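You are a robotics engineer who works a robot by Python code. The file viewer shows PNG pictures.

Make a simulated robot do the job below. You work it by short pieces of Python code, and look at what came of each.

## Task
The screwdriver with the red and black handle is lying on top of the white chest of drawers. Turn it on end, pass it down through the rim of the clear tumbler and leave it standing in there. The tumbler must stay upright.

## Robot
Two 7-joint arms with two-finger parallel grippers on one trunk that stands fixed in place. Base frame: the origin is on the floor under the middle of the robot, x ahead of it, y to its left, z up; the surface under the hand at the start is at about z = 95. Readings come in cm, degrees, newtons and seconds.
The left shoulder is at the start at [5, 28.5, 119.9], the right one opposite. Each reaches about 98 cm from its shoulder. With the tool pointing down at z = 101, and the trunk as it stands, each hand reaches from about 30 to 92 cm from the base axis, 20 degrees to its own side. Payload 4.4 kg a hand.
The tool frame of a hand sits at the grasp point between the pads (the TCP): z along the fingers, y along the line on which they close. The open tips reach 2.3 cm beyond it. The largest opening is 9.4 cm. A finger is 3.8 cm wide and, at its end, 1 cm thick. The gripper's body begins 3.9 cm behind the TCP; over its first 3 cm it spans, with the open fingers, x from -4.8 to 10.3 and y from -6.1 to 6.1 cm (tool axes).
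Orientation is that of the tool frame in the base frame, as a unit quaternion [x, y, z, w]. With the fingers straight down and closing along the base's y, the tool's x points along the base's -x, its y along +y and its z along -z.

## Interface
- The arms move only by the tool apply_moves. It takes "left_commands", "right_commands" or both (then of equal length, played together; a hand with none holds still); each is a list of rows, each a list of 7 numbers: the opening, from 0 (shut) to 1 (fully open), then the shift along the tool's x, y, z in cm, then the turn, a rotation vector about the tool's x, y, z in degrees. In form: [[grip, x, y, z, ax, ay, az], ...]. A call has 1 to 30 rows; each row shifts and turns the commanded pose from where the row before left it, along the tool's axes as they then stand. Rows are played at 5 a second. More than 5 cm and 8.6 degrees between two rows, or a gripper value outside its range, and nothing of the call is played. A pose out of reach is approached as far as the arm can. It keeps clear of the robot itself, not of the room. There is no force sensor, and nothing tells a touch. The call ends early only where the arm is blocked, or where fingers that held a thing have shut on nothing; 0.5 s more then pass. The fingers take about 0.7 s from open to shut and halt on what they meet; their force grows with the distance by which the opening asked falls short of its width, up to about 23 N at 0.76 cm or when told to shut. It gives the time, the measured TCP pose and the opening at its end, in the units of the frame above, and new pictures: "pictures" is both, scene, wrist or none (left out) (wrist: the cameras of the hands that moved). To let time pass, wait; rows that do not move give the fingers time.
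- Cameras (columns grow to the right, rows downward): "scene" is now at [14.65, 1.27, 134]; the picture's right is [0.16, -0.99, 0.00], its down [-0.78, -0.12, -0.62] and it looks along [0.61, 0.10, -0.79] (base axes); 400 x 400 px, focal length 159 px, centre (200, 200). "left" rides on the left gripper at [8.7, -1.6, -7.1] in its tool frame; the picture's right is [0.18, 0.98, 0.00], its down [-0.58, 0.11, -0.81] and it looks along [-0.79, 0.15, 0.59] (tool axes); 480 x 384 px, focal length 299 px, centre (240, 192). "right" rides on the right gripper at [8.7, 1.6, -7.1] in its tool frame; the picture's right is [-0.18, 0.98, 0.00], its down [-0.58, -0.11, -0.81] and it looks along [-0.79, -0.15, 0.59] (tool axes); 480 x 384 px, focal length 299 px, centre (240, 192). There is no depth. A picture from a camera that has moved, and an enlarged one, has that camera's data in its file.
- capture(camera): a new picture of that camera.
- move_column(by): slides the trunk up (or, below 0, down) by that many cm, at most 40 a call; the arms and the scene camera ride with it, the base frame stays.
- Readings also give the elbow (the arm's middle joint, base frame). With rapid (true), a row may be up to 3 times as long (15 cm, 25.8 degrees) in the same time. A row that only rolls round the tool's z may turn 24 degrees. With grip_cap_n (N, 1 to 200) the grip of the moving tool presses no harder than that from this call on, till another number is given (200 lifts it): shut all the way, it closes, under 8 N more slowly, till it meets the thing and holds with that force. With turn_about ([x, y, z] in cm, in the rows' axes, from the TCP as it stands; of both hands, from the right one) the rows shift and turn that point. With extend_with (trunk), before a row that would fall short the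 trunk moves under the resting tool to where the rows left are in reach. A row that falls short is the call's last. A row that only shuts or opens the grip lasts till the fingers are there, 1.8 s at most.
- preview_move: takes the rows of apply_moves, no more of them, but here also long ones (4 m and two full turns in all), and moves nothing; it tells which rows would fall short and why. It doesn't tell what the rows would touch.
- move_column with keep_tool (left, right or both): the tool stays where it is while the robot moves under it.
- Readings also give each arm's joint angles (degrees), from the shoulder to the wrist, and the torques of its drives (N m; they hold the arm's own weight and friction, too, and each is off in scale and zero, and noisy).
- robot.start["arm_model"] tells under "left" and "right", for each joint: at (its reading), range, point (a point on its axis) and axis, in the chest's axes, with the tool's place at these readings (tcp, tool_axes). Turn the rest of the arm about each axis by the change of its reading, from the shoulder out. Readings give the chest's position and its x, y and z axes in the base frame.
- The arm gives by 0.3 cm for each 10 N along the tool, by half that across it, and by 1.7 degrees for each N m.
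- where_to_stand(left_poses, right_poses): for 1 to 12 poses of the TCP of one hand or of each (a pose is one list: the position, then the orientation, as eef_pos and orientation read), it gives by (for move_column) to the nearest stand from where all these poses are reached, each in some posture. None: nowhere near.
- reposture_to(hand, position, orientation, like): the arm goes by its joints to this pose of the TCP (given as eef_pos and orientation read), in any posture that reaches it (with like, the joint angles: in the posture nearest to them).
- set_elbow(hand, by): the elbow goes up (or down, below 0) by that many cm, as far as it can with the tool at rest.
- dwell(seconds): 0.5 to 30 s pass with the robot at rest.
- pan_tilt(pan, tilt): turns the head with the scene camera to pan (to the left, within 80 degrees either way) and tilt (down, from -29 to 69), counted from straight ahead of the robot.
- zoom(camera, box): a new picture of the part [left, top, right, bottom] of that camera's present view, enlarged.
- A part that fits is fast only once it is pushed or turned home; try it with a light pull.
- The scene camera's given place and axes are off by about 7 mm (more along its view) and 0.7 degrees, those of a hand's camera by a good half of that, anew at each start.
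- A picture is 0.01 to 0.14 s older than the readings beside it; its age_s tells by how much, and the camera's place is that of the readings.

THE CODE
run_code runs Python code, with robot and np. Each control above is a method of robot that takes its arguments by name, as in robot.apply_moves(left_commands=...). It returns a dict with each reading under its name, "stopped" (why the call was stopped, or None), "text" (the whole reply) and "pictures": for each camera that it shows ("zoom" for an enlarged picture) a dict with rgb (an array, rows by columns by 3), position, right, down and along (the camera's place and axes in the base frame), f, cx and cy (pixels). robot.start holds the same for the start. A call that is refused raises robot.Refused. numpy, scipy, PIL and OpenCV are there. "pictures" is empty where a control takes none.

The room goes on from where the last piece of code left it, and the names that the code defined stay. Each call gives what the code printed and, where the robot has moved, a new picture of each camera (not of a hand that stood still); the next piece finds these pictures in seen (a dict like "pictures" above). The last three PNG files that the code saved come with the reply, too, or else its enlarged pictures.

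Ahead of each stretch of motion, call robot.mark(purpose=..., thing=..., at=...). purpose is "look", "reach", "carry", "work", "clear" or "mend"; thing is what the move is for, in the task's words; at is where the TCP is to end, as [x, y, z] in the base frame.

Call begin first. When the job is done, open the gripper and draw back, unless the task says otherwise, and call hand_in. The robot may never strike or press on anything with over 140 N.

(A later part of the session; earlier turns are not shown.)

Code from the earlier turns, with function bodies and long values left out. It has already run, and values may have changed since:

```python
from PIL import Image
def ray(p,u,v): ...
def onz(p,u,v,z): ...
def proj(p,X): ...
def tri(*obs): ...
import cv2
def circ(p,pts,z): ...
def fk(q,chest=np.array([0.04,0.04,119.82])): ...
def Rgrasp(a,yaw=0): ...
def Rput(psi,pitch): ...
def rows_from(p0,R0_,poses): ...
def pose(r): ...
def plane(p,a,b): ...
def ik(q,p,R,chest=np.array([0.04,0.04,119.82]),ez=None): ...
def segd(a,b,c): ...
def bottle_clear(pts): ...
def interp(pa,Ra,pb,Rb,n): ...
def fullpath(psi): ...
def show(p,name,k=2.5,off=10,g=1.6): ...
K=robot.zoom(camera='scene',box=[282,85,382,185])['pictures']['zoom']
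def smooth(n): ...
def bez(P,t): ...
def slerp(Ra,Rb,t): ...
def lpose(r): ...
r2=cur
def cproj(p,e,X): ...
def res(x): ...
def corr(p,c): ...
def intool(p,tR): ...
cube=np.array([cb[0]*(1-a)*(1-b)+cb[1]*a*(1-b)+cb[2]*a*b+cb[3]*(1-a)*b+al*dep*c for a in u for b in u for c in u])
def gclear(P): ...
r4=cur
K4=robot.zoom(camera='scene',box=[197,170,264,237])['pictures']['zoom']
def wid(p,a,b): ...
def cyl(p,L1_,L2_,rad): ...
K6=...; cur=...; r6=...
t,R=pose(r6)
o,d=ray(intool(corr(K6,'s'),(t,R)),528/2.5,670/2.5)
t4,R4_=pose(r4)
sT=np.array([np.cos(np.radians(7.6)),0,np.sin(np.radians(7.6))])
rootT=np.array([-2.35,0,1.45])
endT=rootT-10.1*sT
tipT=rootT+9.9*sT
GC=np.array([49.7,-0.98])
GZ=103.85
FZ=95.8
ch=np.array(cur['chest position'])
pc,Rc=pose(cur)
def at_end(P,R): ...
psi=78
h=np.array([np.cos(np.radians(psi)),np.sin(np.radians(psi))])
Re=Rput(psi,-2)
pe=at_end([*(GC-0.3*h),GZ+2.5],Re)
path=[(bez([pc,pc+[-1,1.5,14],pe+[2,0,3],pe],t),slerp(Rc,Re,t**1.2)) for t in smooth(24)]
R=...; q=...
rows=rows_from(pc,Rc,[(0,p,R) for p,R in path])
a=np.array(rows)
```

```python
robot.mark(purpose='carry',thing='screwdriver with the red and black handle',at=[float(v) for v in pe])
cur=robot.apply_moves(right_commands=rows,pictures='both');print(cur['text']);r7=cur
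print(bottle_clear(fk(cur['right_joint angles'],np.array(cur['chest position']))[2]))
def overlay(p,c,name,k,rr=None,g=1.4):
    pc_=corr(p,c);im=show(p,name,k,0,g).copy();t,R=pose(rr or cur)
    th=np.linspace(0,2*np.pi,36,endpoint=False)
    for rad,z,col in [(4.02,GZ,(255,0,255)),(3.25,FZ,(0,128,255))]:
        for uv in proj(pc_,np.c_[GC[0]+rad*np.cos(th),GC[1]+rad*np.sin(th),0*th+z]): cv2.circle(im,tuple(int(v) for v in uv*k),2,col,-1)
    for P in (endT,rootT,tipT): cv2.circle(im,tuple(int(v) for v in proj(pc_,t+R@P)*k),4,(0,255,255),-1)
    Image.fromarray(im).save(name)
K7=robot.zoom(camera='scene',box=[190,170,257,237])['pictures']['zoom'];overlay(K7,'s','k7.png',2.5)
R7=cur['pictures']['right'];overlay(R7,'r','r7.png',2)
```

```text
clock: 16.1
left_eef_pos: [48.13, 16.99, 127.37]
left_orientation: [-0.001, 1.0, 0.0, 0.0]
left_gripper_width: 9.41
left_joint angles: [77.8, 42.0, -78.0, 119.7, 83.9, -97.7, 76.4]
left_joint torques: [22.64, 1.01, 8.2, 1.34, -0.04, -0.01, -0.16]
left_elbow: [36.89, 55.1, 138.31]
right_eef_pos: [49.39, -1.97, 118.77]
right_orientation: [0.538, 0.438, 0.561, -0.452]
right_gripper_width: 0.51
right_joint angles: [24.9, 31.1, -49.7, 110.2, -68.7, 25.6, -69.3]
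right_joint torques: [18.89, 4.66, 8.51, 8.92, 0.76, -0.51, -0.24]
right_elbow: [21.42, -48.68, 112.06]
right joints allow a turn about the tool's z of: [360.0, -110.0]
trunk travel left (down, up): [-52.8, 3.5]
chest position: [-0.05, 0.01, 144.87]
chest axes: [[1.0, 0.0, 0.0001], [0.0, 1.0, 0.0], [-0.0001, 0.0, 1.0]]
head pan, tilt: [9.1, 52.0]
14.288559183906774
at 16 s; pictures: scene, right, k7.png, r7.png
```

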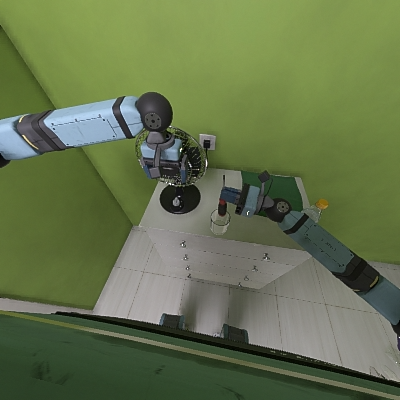

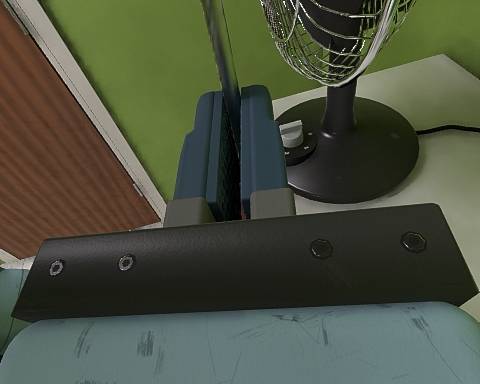

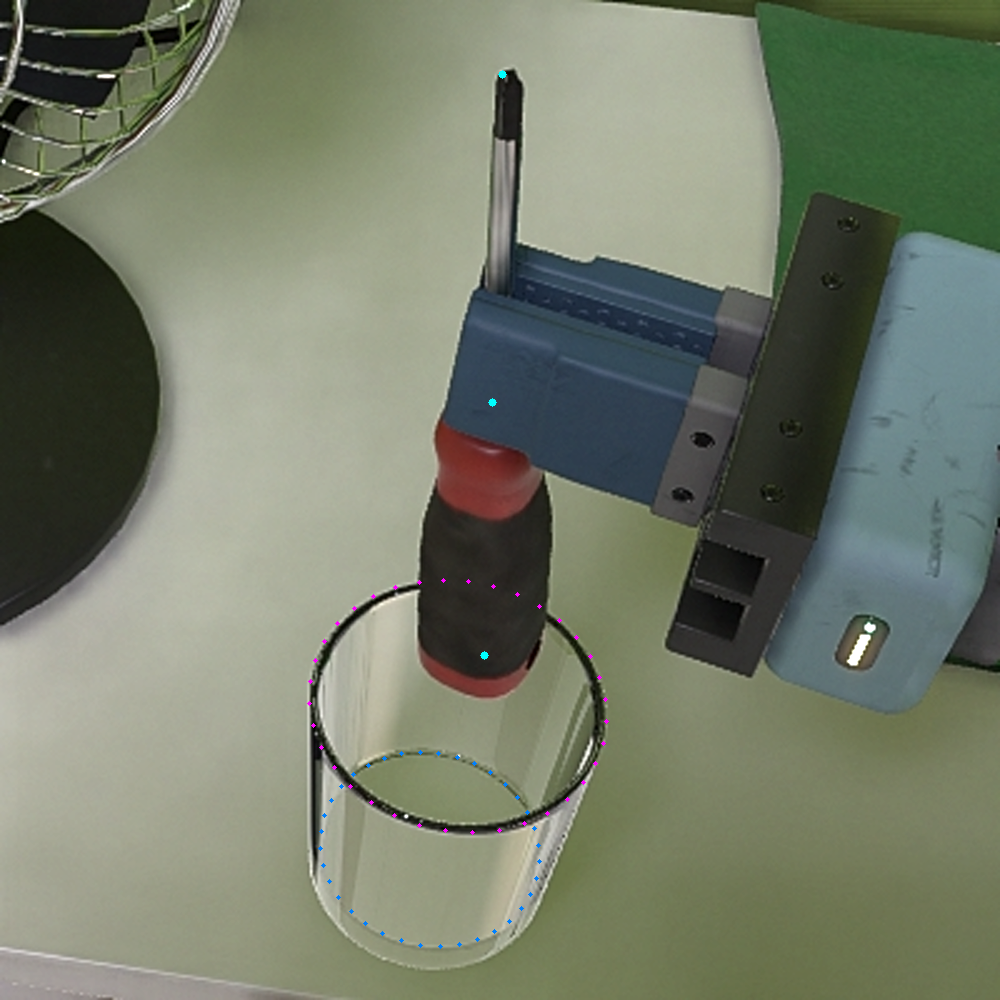

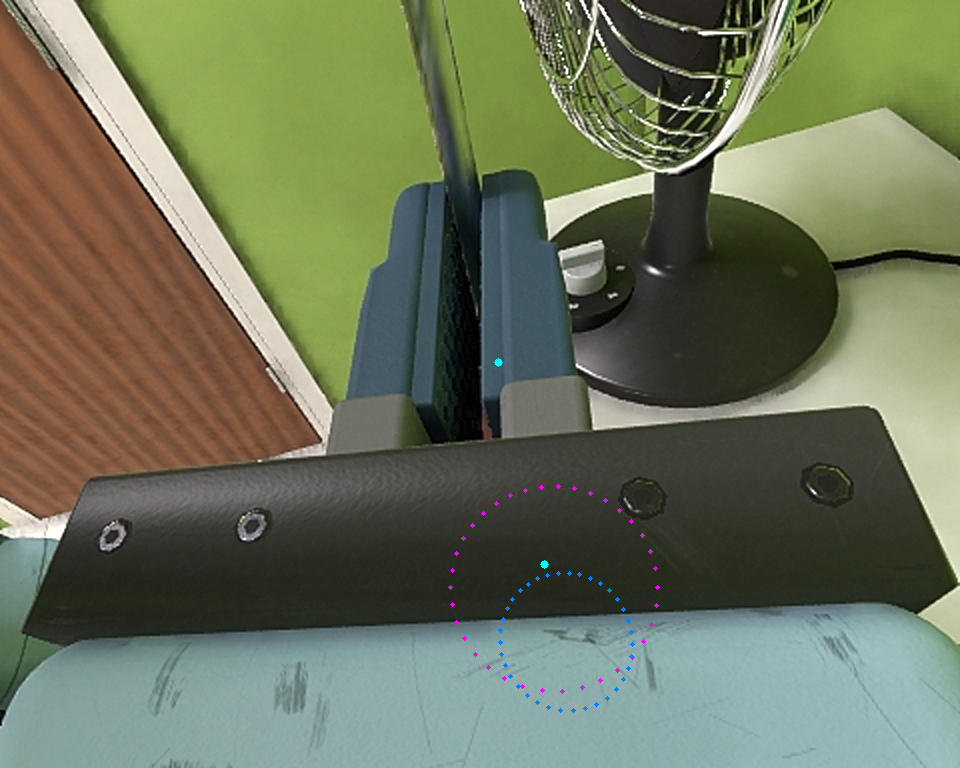

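```python
sT=np.array([np.cos(np.radians(7.0)),0,np.sin(np.radians(7.0))]);rootT=np.array([-2.35,0,1.42]);endT=rootT-10.15*sT;tipT=rootT+10*sT
nT=np.array([-sT[2],0,sT[0]])
prof=[(0,.9),(.25,1.3),(.6,1.5),(1,1.55),(3,1.6),(5,1.62),(6.5,1.5),(8,1.2),(8.6,1.22),(9.2,1.3),(10,.9)]
th=np.linspace(0,2*np.pi,24,endpoint=False);kk=np.r_[0,.25,np.arange(.5,10.1,.2)]
HP=np.array([endT+k*sT+np.interp(k,*zip(*prof))*(np.cos(a)*nT+np.sin(a)*np.array([0,1,0])) for k in kk for a in th])
def inclear(p,R):
    P=p+HP@R.T;m=P[:,2]<GZ+.05
    if not m.any(): return 9,P[:,2].min()-FZ
    rr=np.linalg.norm(P[m,:2]-GC,axis=1)
    return (np.interp(P[m,2],[FZ,GZ],[3.25,3.75])-rr).min(),P[:,2].min()-FZ
pc,Rc=pose(cur);e0=pc+Rc@endT
Rf=Rput(psi,9);ef=np.array([*GC,FZ+0.33])
path=[]
for t in [.06,.16,.28,.41,.54,.66,.77,.86,.92,.96,.985,1]:
    R=slerp(Rc,Rf,t**1.6);p=at_end(e0+(ef-e0)*t,R);path.append((p,R))
    body=np.array([p+R@[-4.8,b,c] for b in np.linspace(-5,5,11) for c in np.linspace(-3.9,-9,8)])
    print(p,np.round(inclear(p,R),2),round(gclear(body),2))
rows=rows_from(pc,Rc,[(0,p,R) for p,R in path])
pv=robot.preview_move(right_commands=rows)['text'];print(pv)
if pv=='every row is in reach' and min(min(inclear(p,R)) for p,R in path)>0.03:
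    robot.mark(purpose='carry',thing='screwdriver with the red and black handle',at=[float(v) for v in path[-1][0]])
    cur=robot.apply_moves(right_commands=rows,pictures='both');print(cur['text']);r8=cur
    print(inclear(*pose(cur)))
    K8=robot.zoom(camera='scene',box=[190,174,257,241])['pictures']['zoom'];overlay(K8,'s','k8.png',2.5)
```

```text
[ 49.4   -1.92 118.16] [9.   9.87] 9.4
[ 49.44  -1.79 117.14] [9.   8.84] 8.41
[ 49.5   -1.56 115.92] [2.21 7.6 ] 7.23
[ 49.57  -1.25 114.59] [2.07 6.25] 5.98
[ 49.66  -0.89 113.26] [1.83 4.9 ] 4.75
[ 49.75  -0.52 112.02] [1.46 3.64] 3.62
[ 49.85  -0.14 110.87] [1.1  2.49] 2.59
[ 49.93   0.19 109.93] [0.8  1.55] 1.75
[ 49.99   0.42 109.29] [0.63 0.92] 1.19
[ 50.03   0.58 108.86] [0.5 0.5] 0.82
[ 50.05   0.68 108.59] [0.4  0.24] 0.59
[ 50.07   0.74 108.43] [0.29 0.08] 0.45
every row is in reach
clock: 18.8
left_eef_pos: [48.13, 17.02, 127.36]
left_orientation: [-0.001, 1.0, 0.0, 0.001]
left_gripper_width: 9.41
left_joint angles: [77.7, 42.0, -78.1, 119.7, 83.9, -97.6, 76.4]
left_joint torques: [21.91, 1.57, 7.77, 1.58, -0.08, 0.03, -0.13]
left_elbow: [36.82, 55.0, 138.05]
right_eef_pos: [50.04, 0.84, 108.71]
right_orientation: [0.589, 0.476, 0.506, -0.413]
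right_gripper_width: 0.51
right_joint angles: [26.7, 28.3, -58.0, 100.4, -76.5, 24.9, -67.4]
right_joint torques: [15.29, 5.05, 5.97, 4.53, 0.16, 0.05, -0.33]
right_elbow: [22.79, -46.83, 111.7]
right joints allow a turn about the tool's z of: [360.0, -100.0]
trunk travel left (down, up): [-52.8, 3.5]
chest position: [-0.07, 0.01, 145.06]
chest axes: [[1.0, 0.0, 0.001], [0.0, 1.0, 0.0], [-0.001, 0.0, 1.0]]
head pan, tilt: [9.1, 52.0]
(np.float64(0.22506139743208875), np.float64(0.3539683893009311))
at 19 s; pictures: scene, right, k8.png
```

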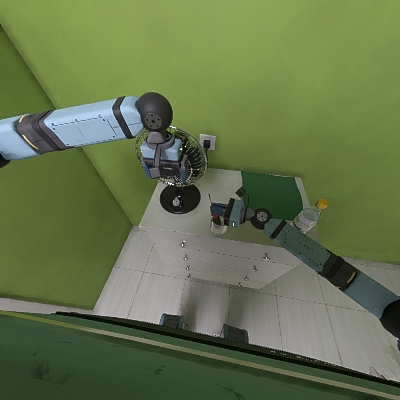

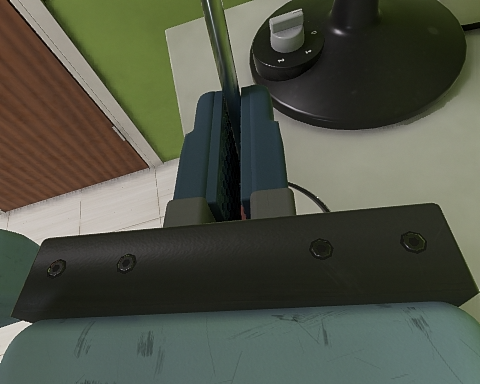

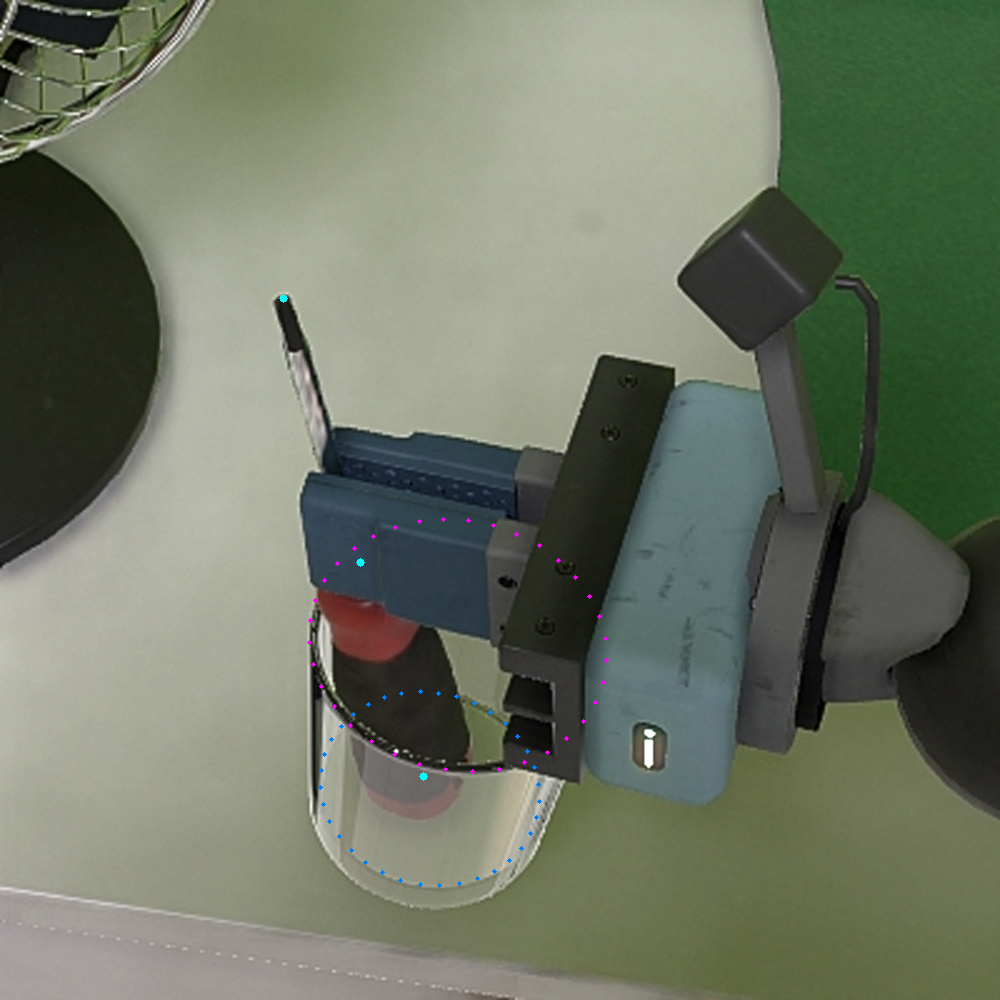

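```python
pc,Rc=pose(cur)
pb=pc-7*Rc[:,2]+[-2,0,8]
ts=[.07,.2,.38,.57,.75,.9,1]
path=[(bez([pc,pc-6*Rc[:,2],pb],t),Rc) for t in ts]
q=cur['right_joint angles'];cl=[]
for p,R in path:
    q=ik(q,p,R,ch);cl.append(round(bottle_clear(fk(q,ch)[2]),1))
print(cl,q)
rows=[[0.3,0,0,0,0,0,0]]+rows_from(pc,Rc,[(0.3+0.7*t,p,R) for t,(p,R) in zip(ts,path)])
if min(cl)>9:
    robot.mark(purpose='clear',thing='screwdriver with the red and black handle',at=[float(v) for v in pb])
    cur=robot.apply_moves(right_commands=rows,pictures='both');print(cur['text'])
    K9=robot.zoom(camera='scene',box=[184,174,251,241])['pictures']['zoom'];overlay(K9,'s','k9.png',2.5,rr=r8)
```

```text
[np.float64(13.7), np.float64(13.4), np.float64(13.1), np.float64(13.3), np.float64(13.4), np.float64(13.7), np.float64(14.1)] [ 30.02  42.2  -57.06 117.34 -80.33  23.16 -52.06]
clock: 21.1
left_eef_pos: [48.16, 17.0, 127.29]
left_orientation: [-0.001, 1.0, 0.0, 0.0]
left_gripper_width: 9.41
left_joint angles: [77.8, 42.0, -78.0, 119.7, 83.9, -97.7, 76.4]
left_joint torques: [22.59, 0.87, 8.25, 1.25, 0.04, -0.04, -0.12]
left_elbow: [36.82, 55.0, 138.05]
right_eef_pos: [46.61, -5.73, 117.38]
right_orientation: [0.591, 0.476, 0.504, -0.412]
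right_gripper_width: 9.4
right_joint angles: [29.9, 41.9, -57.4, 116.8, -80.4, 23.1, -52.4]
right_joint torques: [17.13, 6.38, 9.78, 7.33, 0.7, -0.65, -0.24]
right_elbow: [22.35, -55.13, 117.66]
right joints allow a turn about the tool's z of: [360.0, -120.0]
trunk travel left (down, up): [-52.8, 3.5]
chest position: [0.05, 0.09, 144.88]
chest axes: [[1.0, 0.0, 0.0], [0.0, 1.0, -0.0001], [0.0, 0.0001, 1.0]]
head pan, tilt: [9.1, 52.0]
at 21 s; pictures: scene, right, k9.png
```

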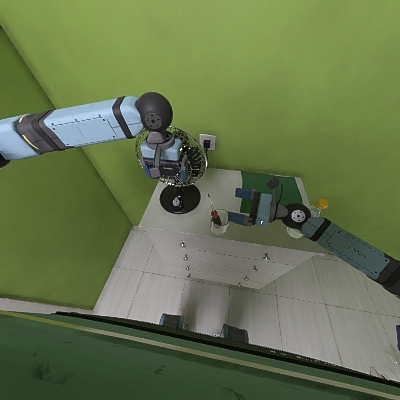

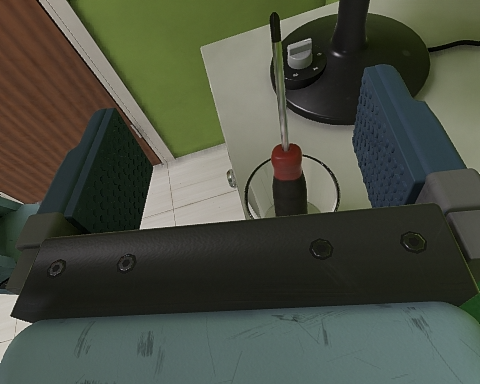

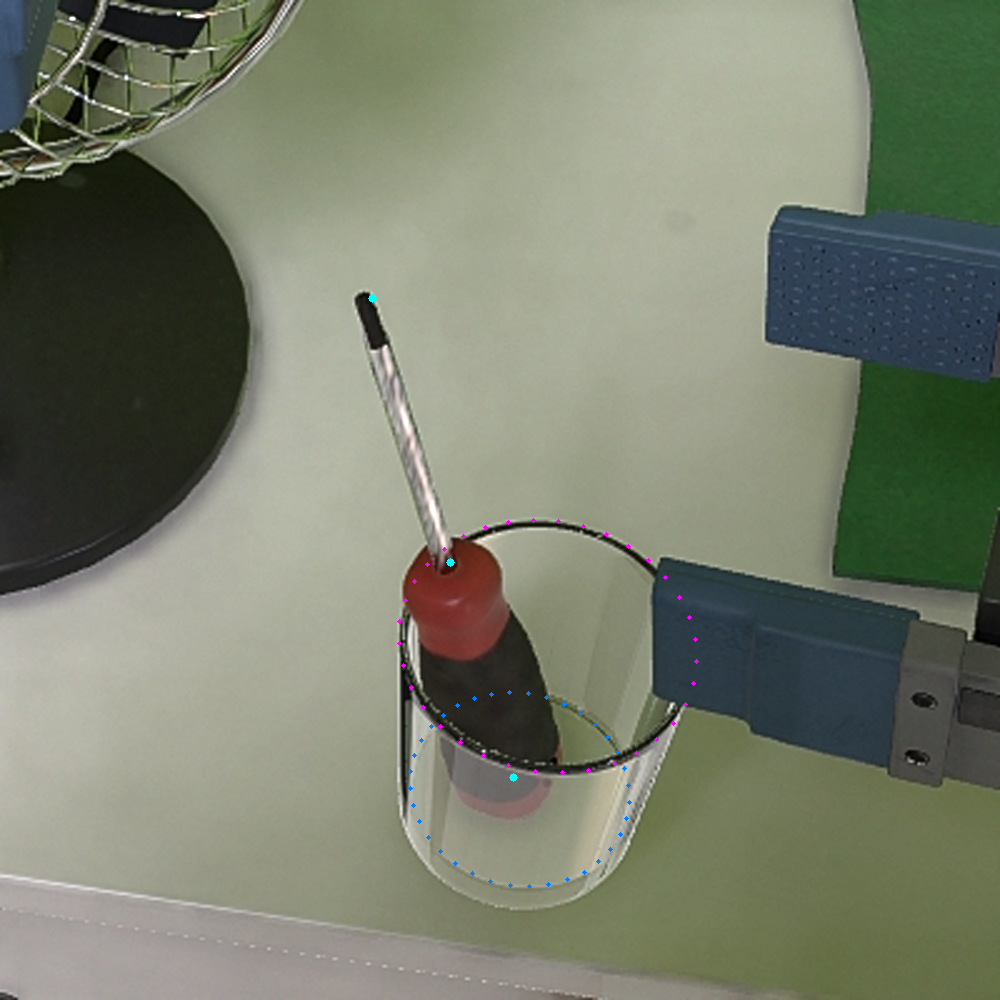

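```python
import time;time.sleep(2)
K10=robot.zoom(camera='scene',box=[184,174,251,241])['pictures']['zoom'];overlay(K10,'s','k10.png',2.5,rr=r8)
W=robot.zoom(camera='scene',box=[125,90,345,310])['pictures']['zoom'];show(W,'w.png',2,0,1.2)
R9=corr(cur['pictures']['right'],'r');K9c=corr(K9,'s')
tp,_=tri((R9,274,13),(K9c,364/2.5,294/2.5));rt,_=tri((R9,286,150),(K9c,446/2.5,565/2.5))
d=tp-rt;print(tp,rt,'lean',np.degrees(np.arccos(d[2]/np.linalg.norm(d))))
print('cap before',proj(corr(K,'s'),[53.5,-34,116.2]),onz(r2['pictures']['scene'],323,204,116.2),onz(cur['pictures']['scene'],323,204,116.2))
```

```text
[ 50.85   4.73 116.21] [ 50.23   2.07 106.29] lean 15.370222048108683
cap before [164.72 463.27] [ 52.33 -34.21 116.2 ] [ 52.44 -34.31 116.2 ]
at 21 s; pictures: k10.png, w.png
```

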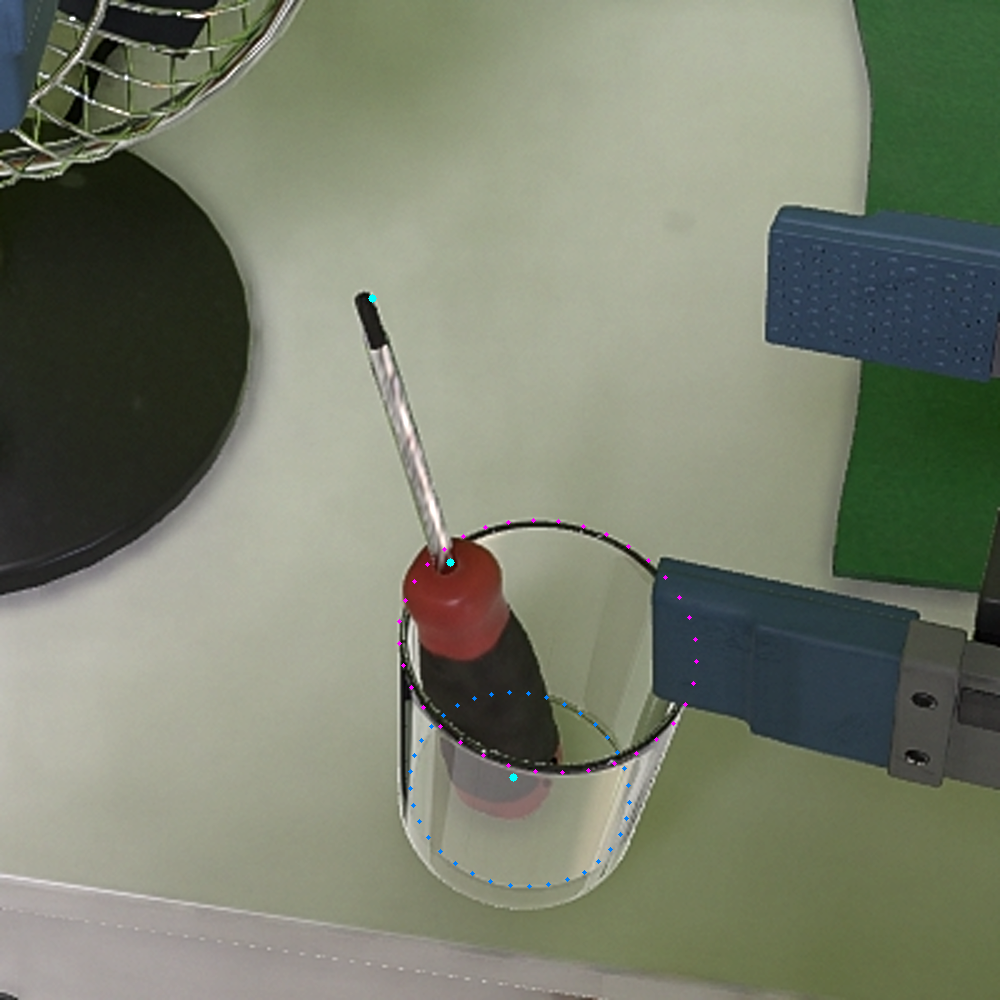

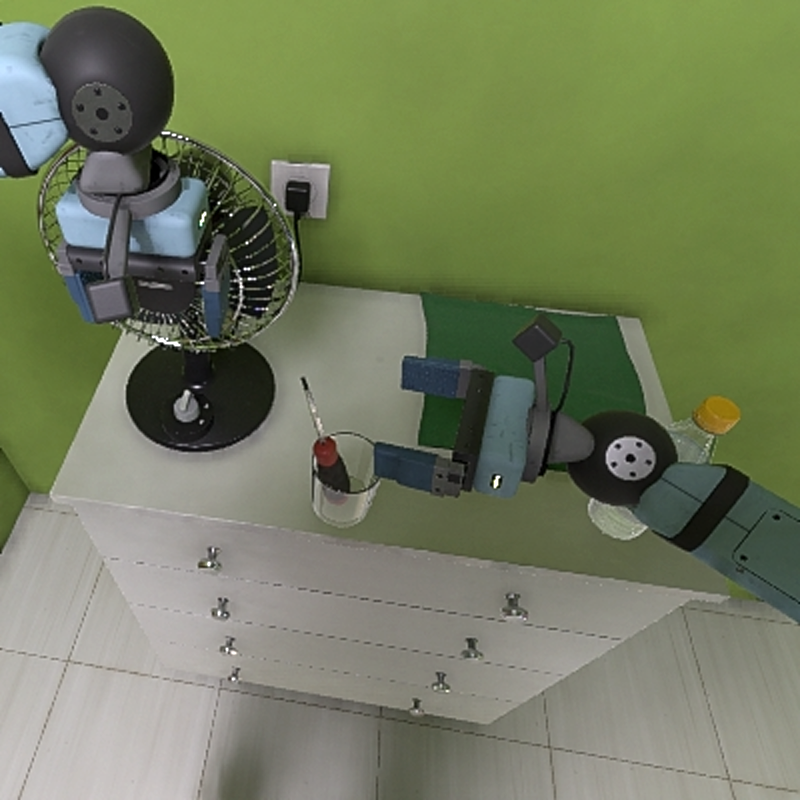

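Request:
hand_in()

```text
Handed in.
```

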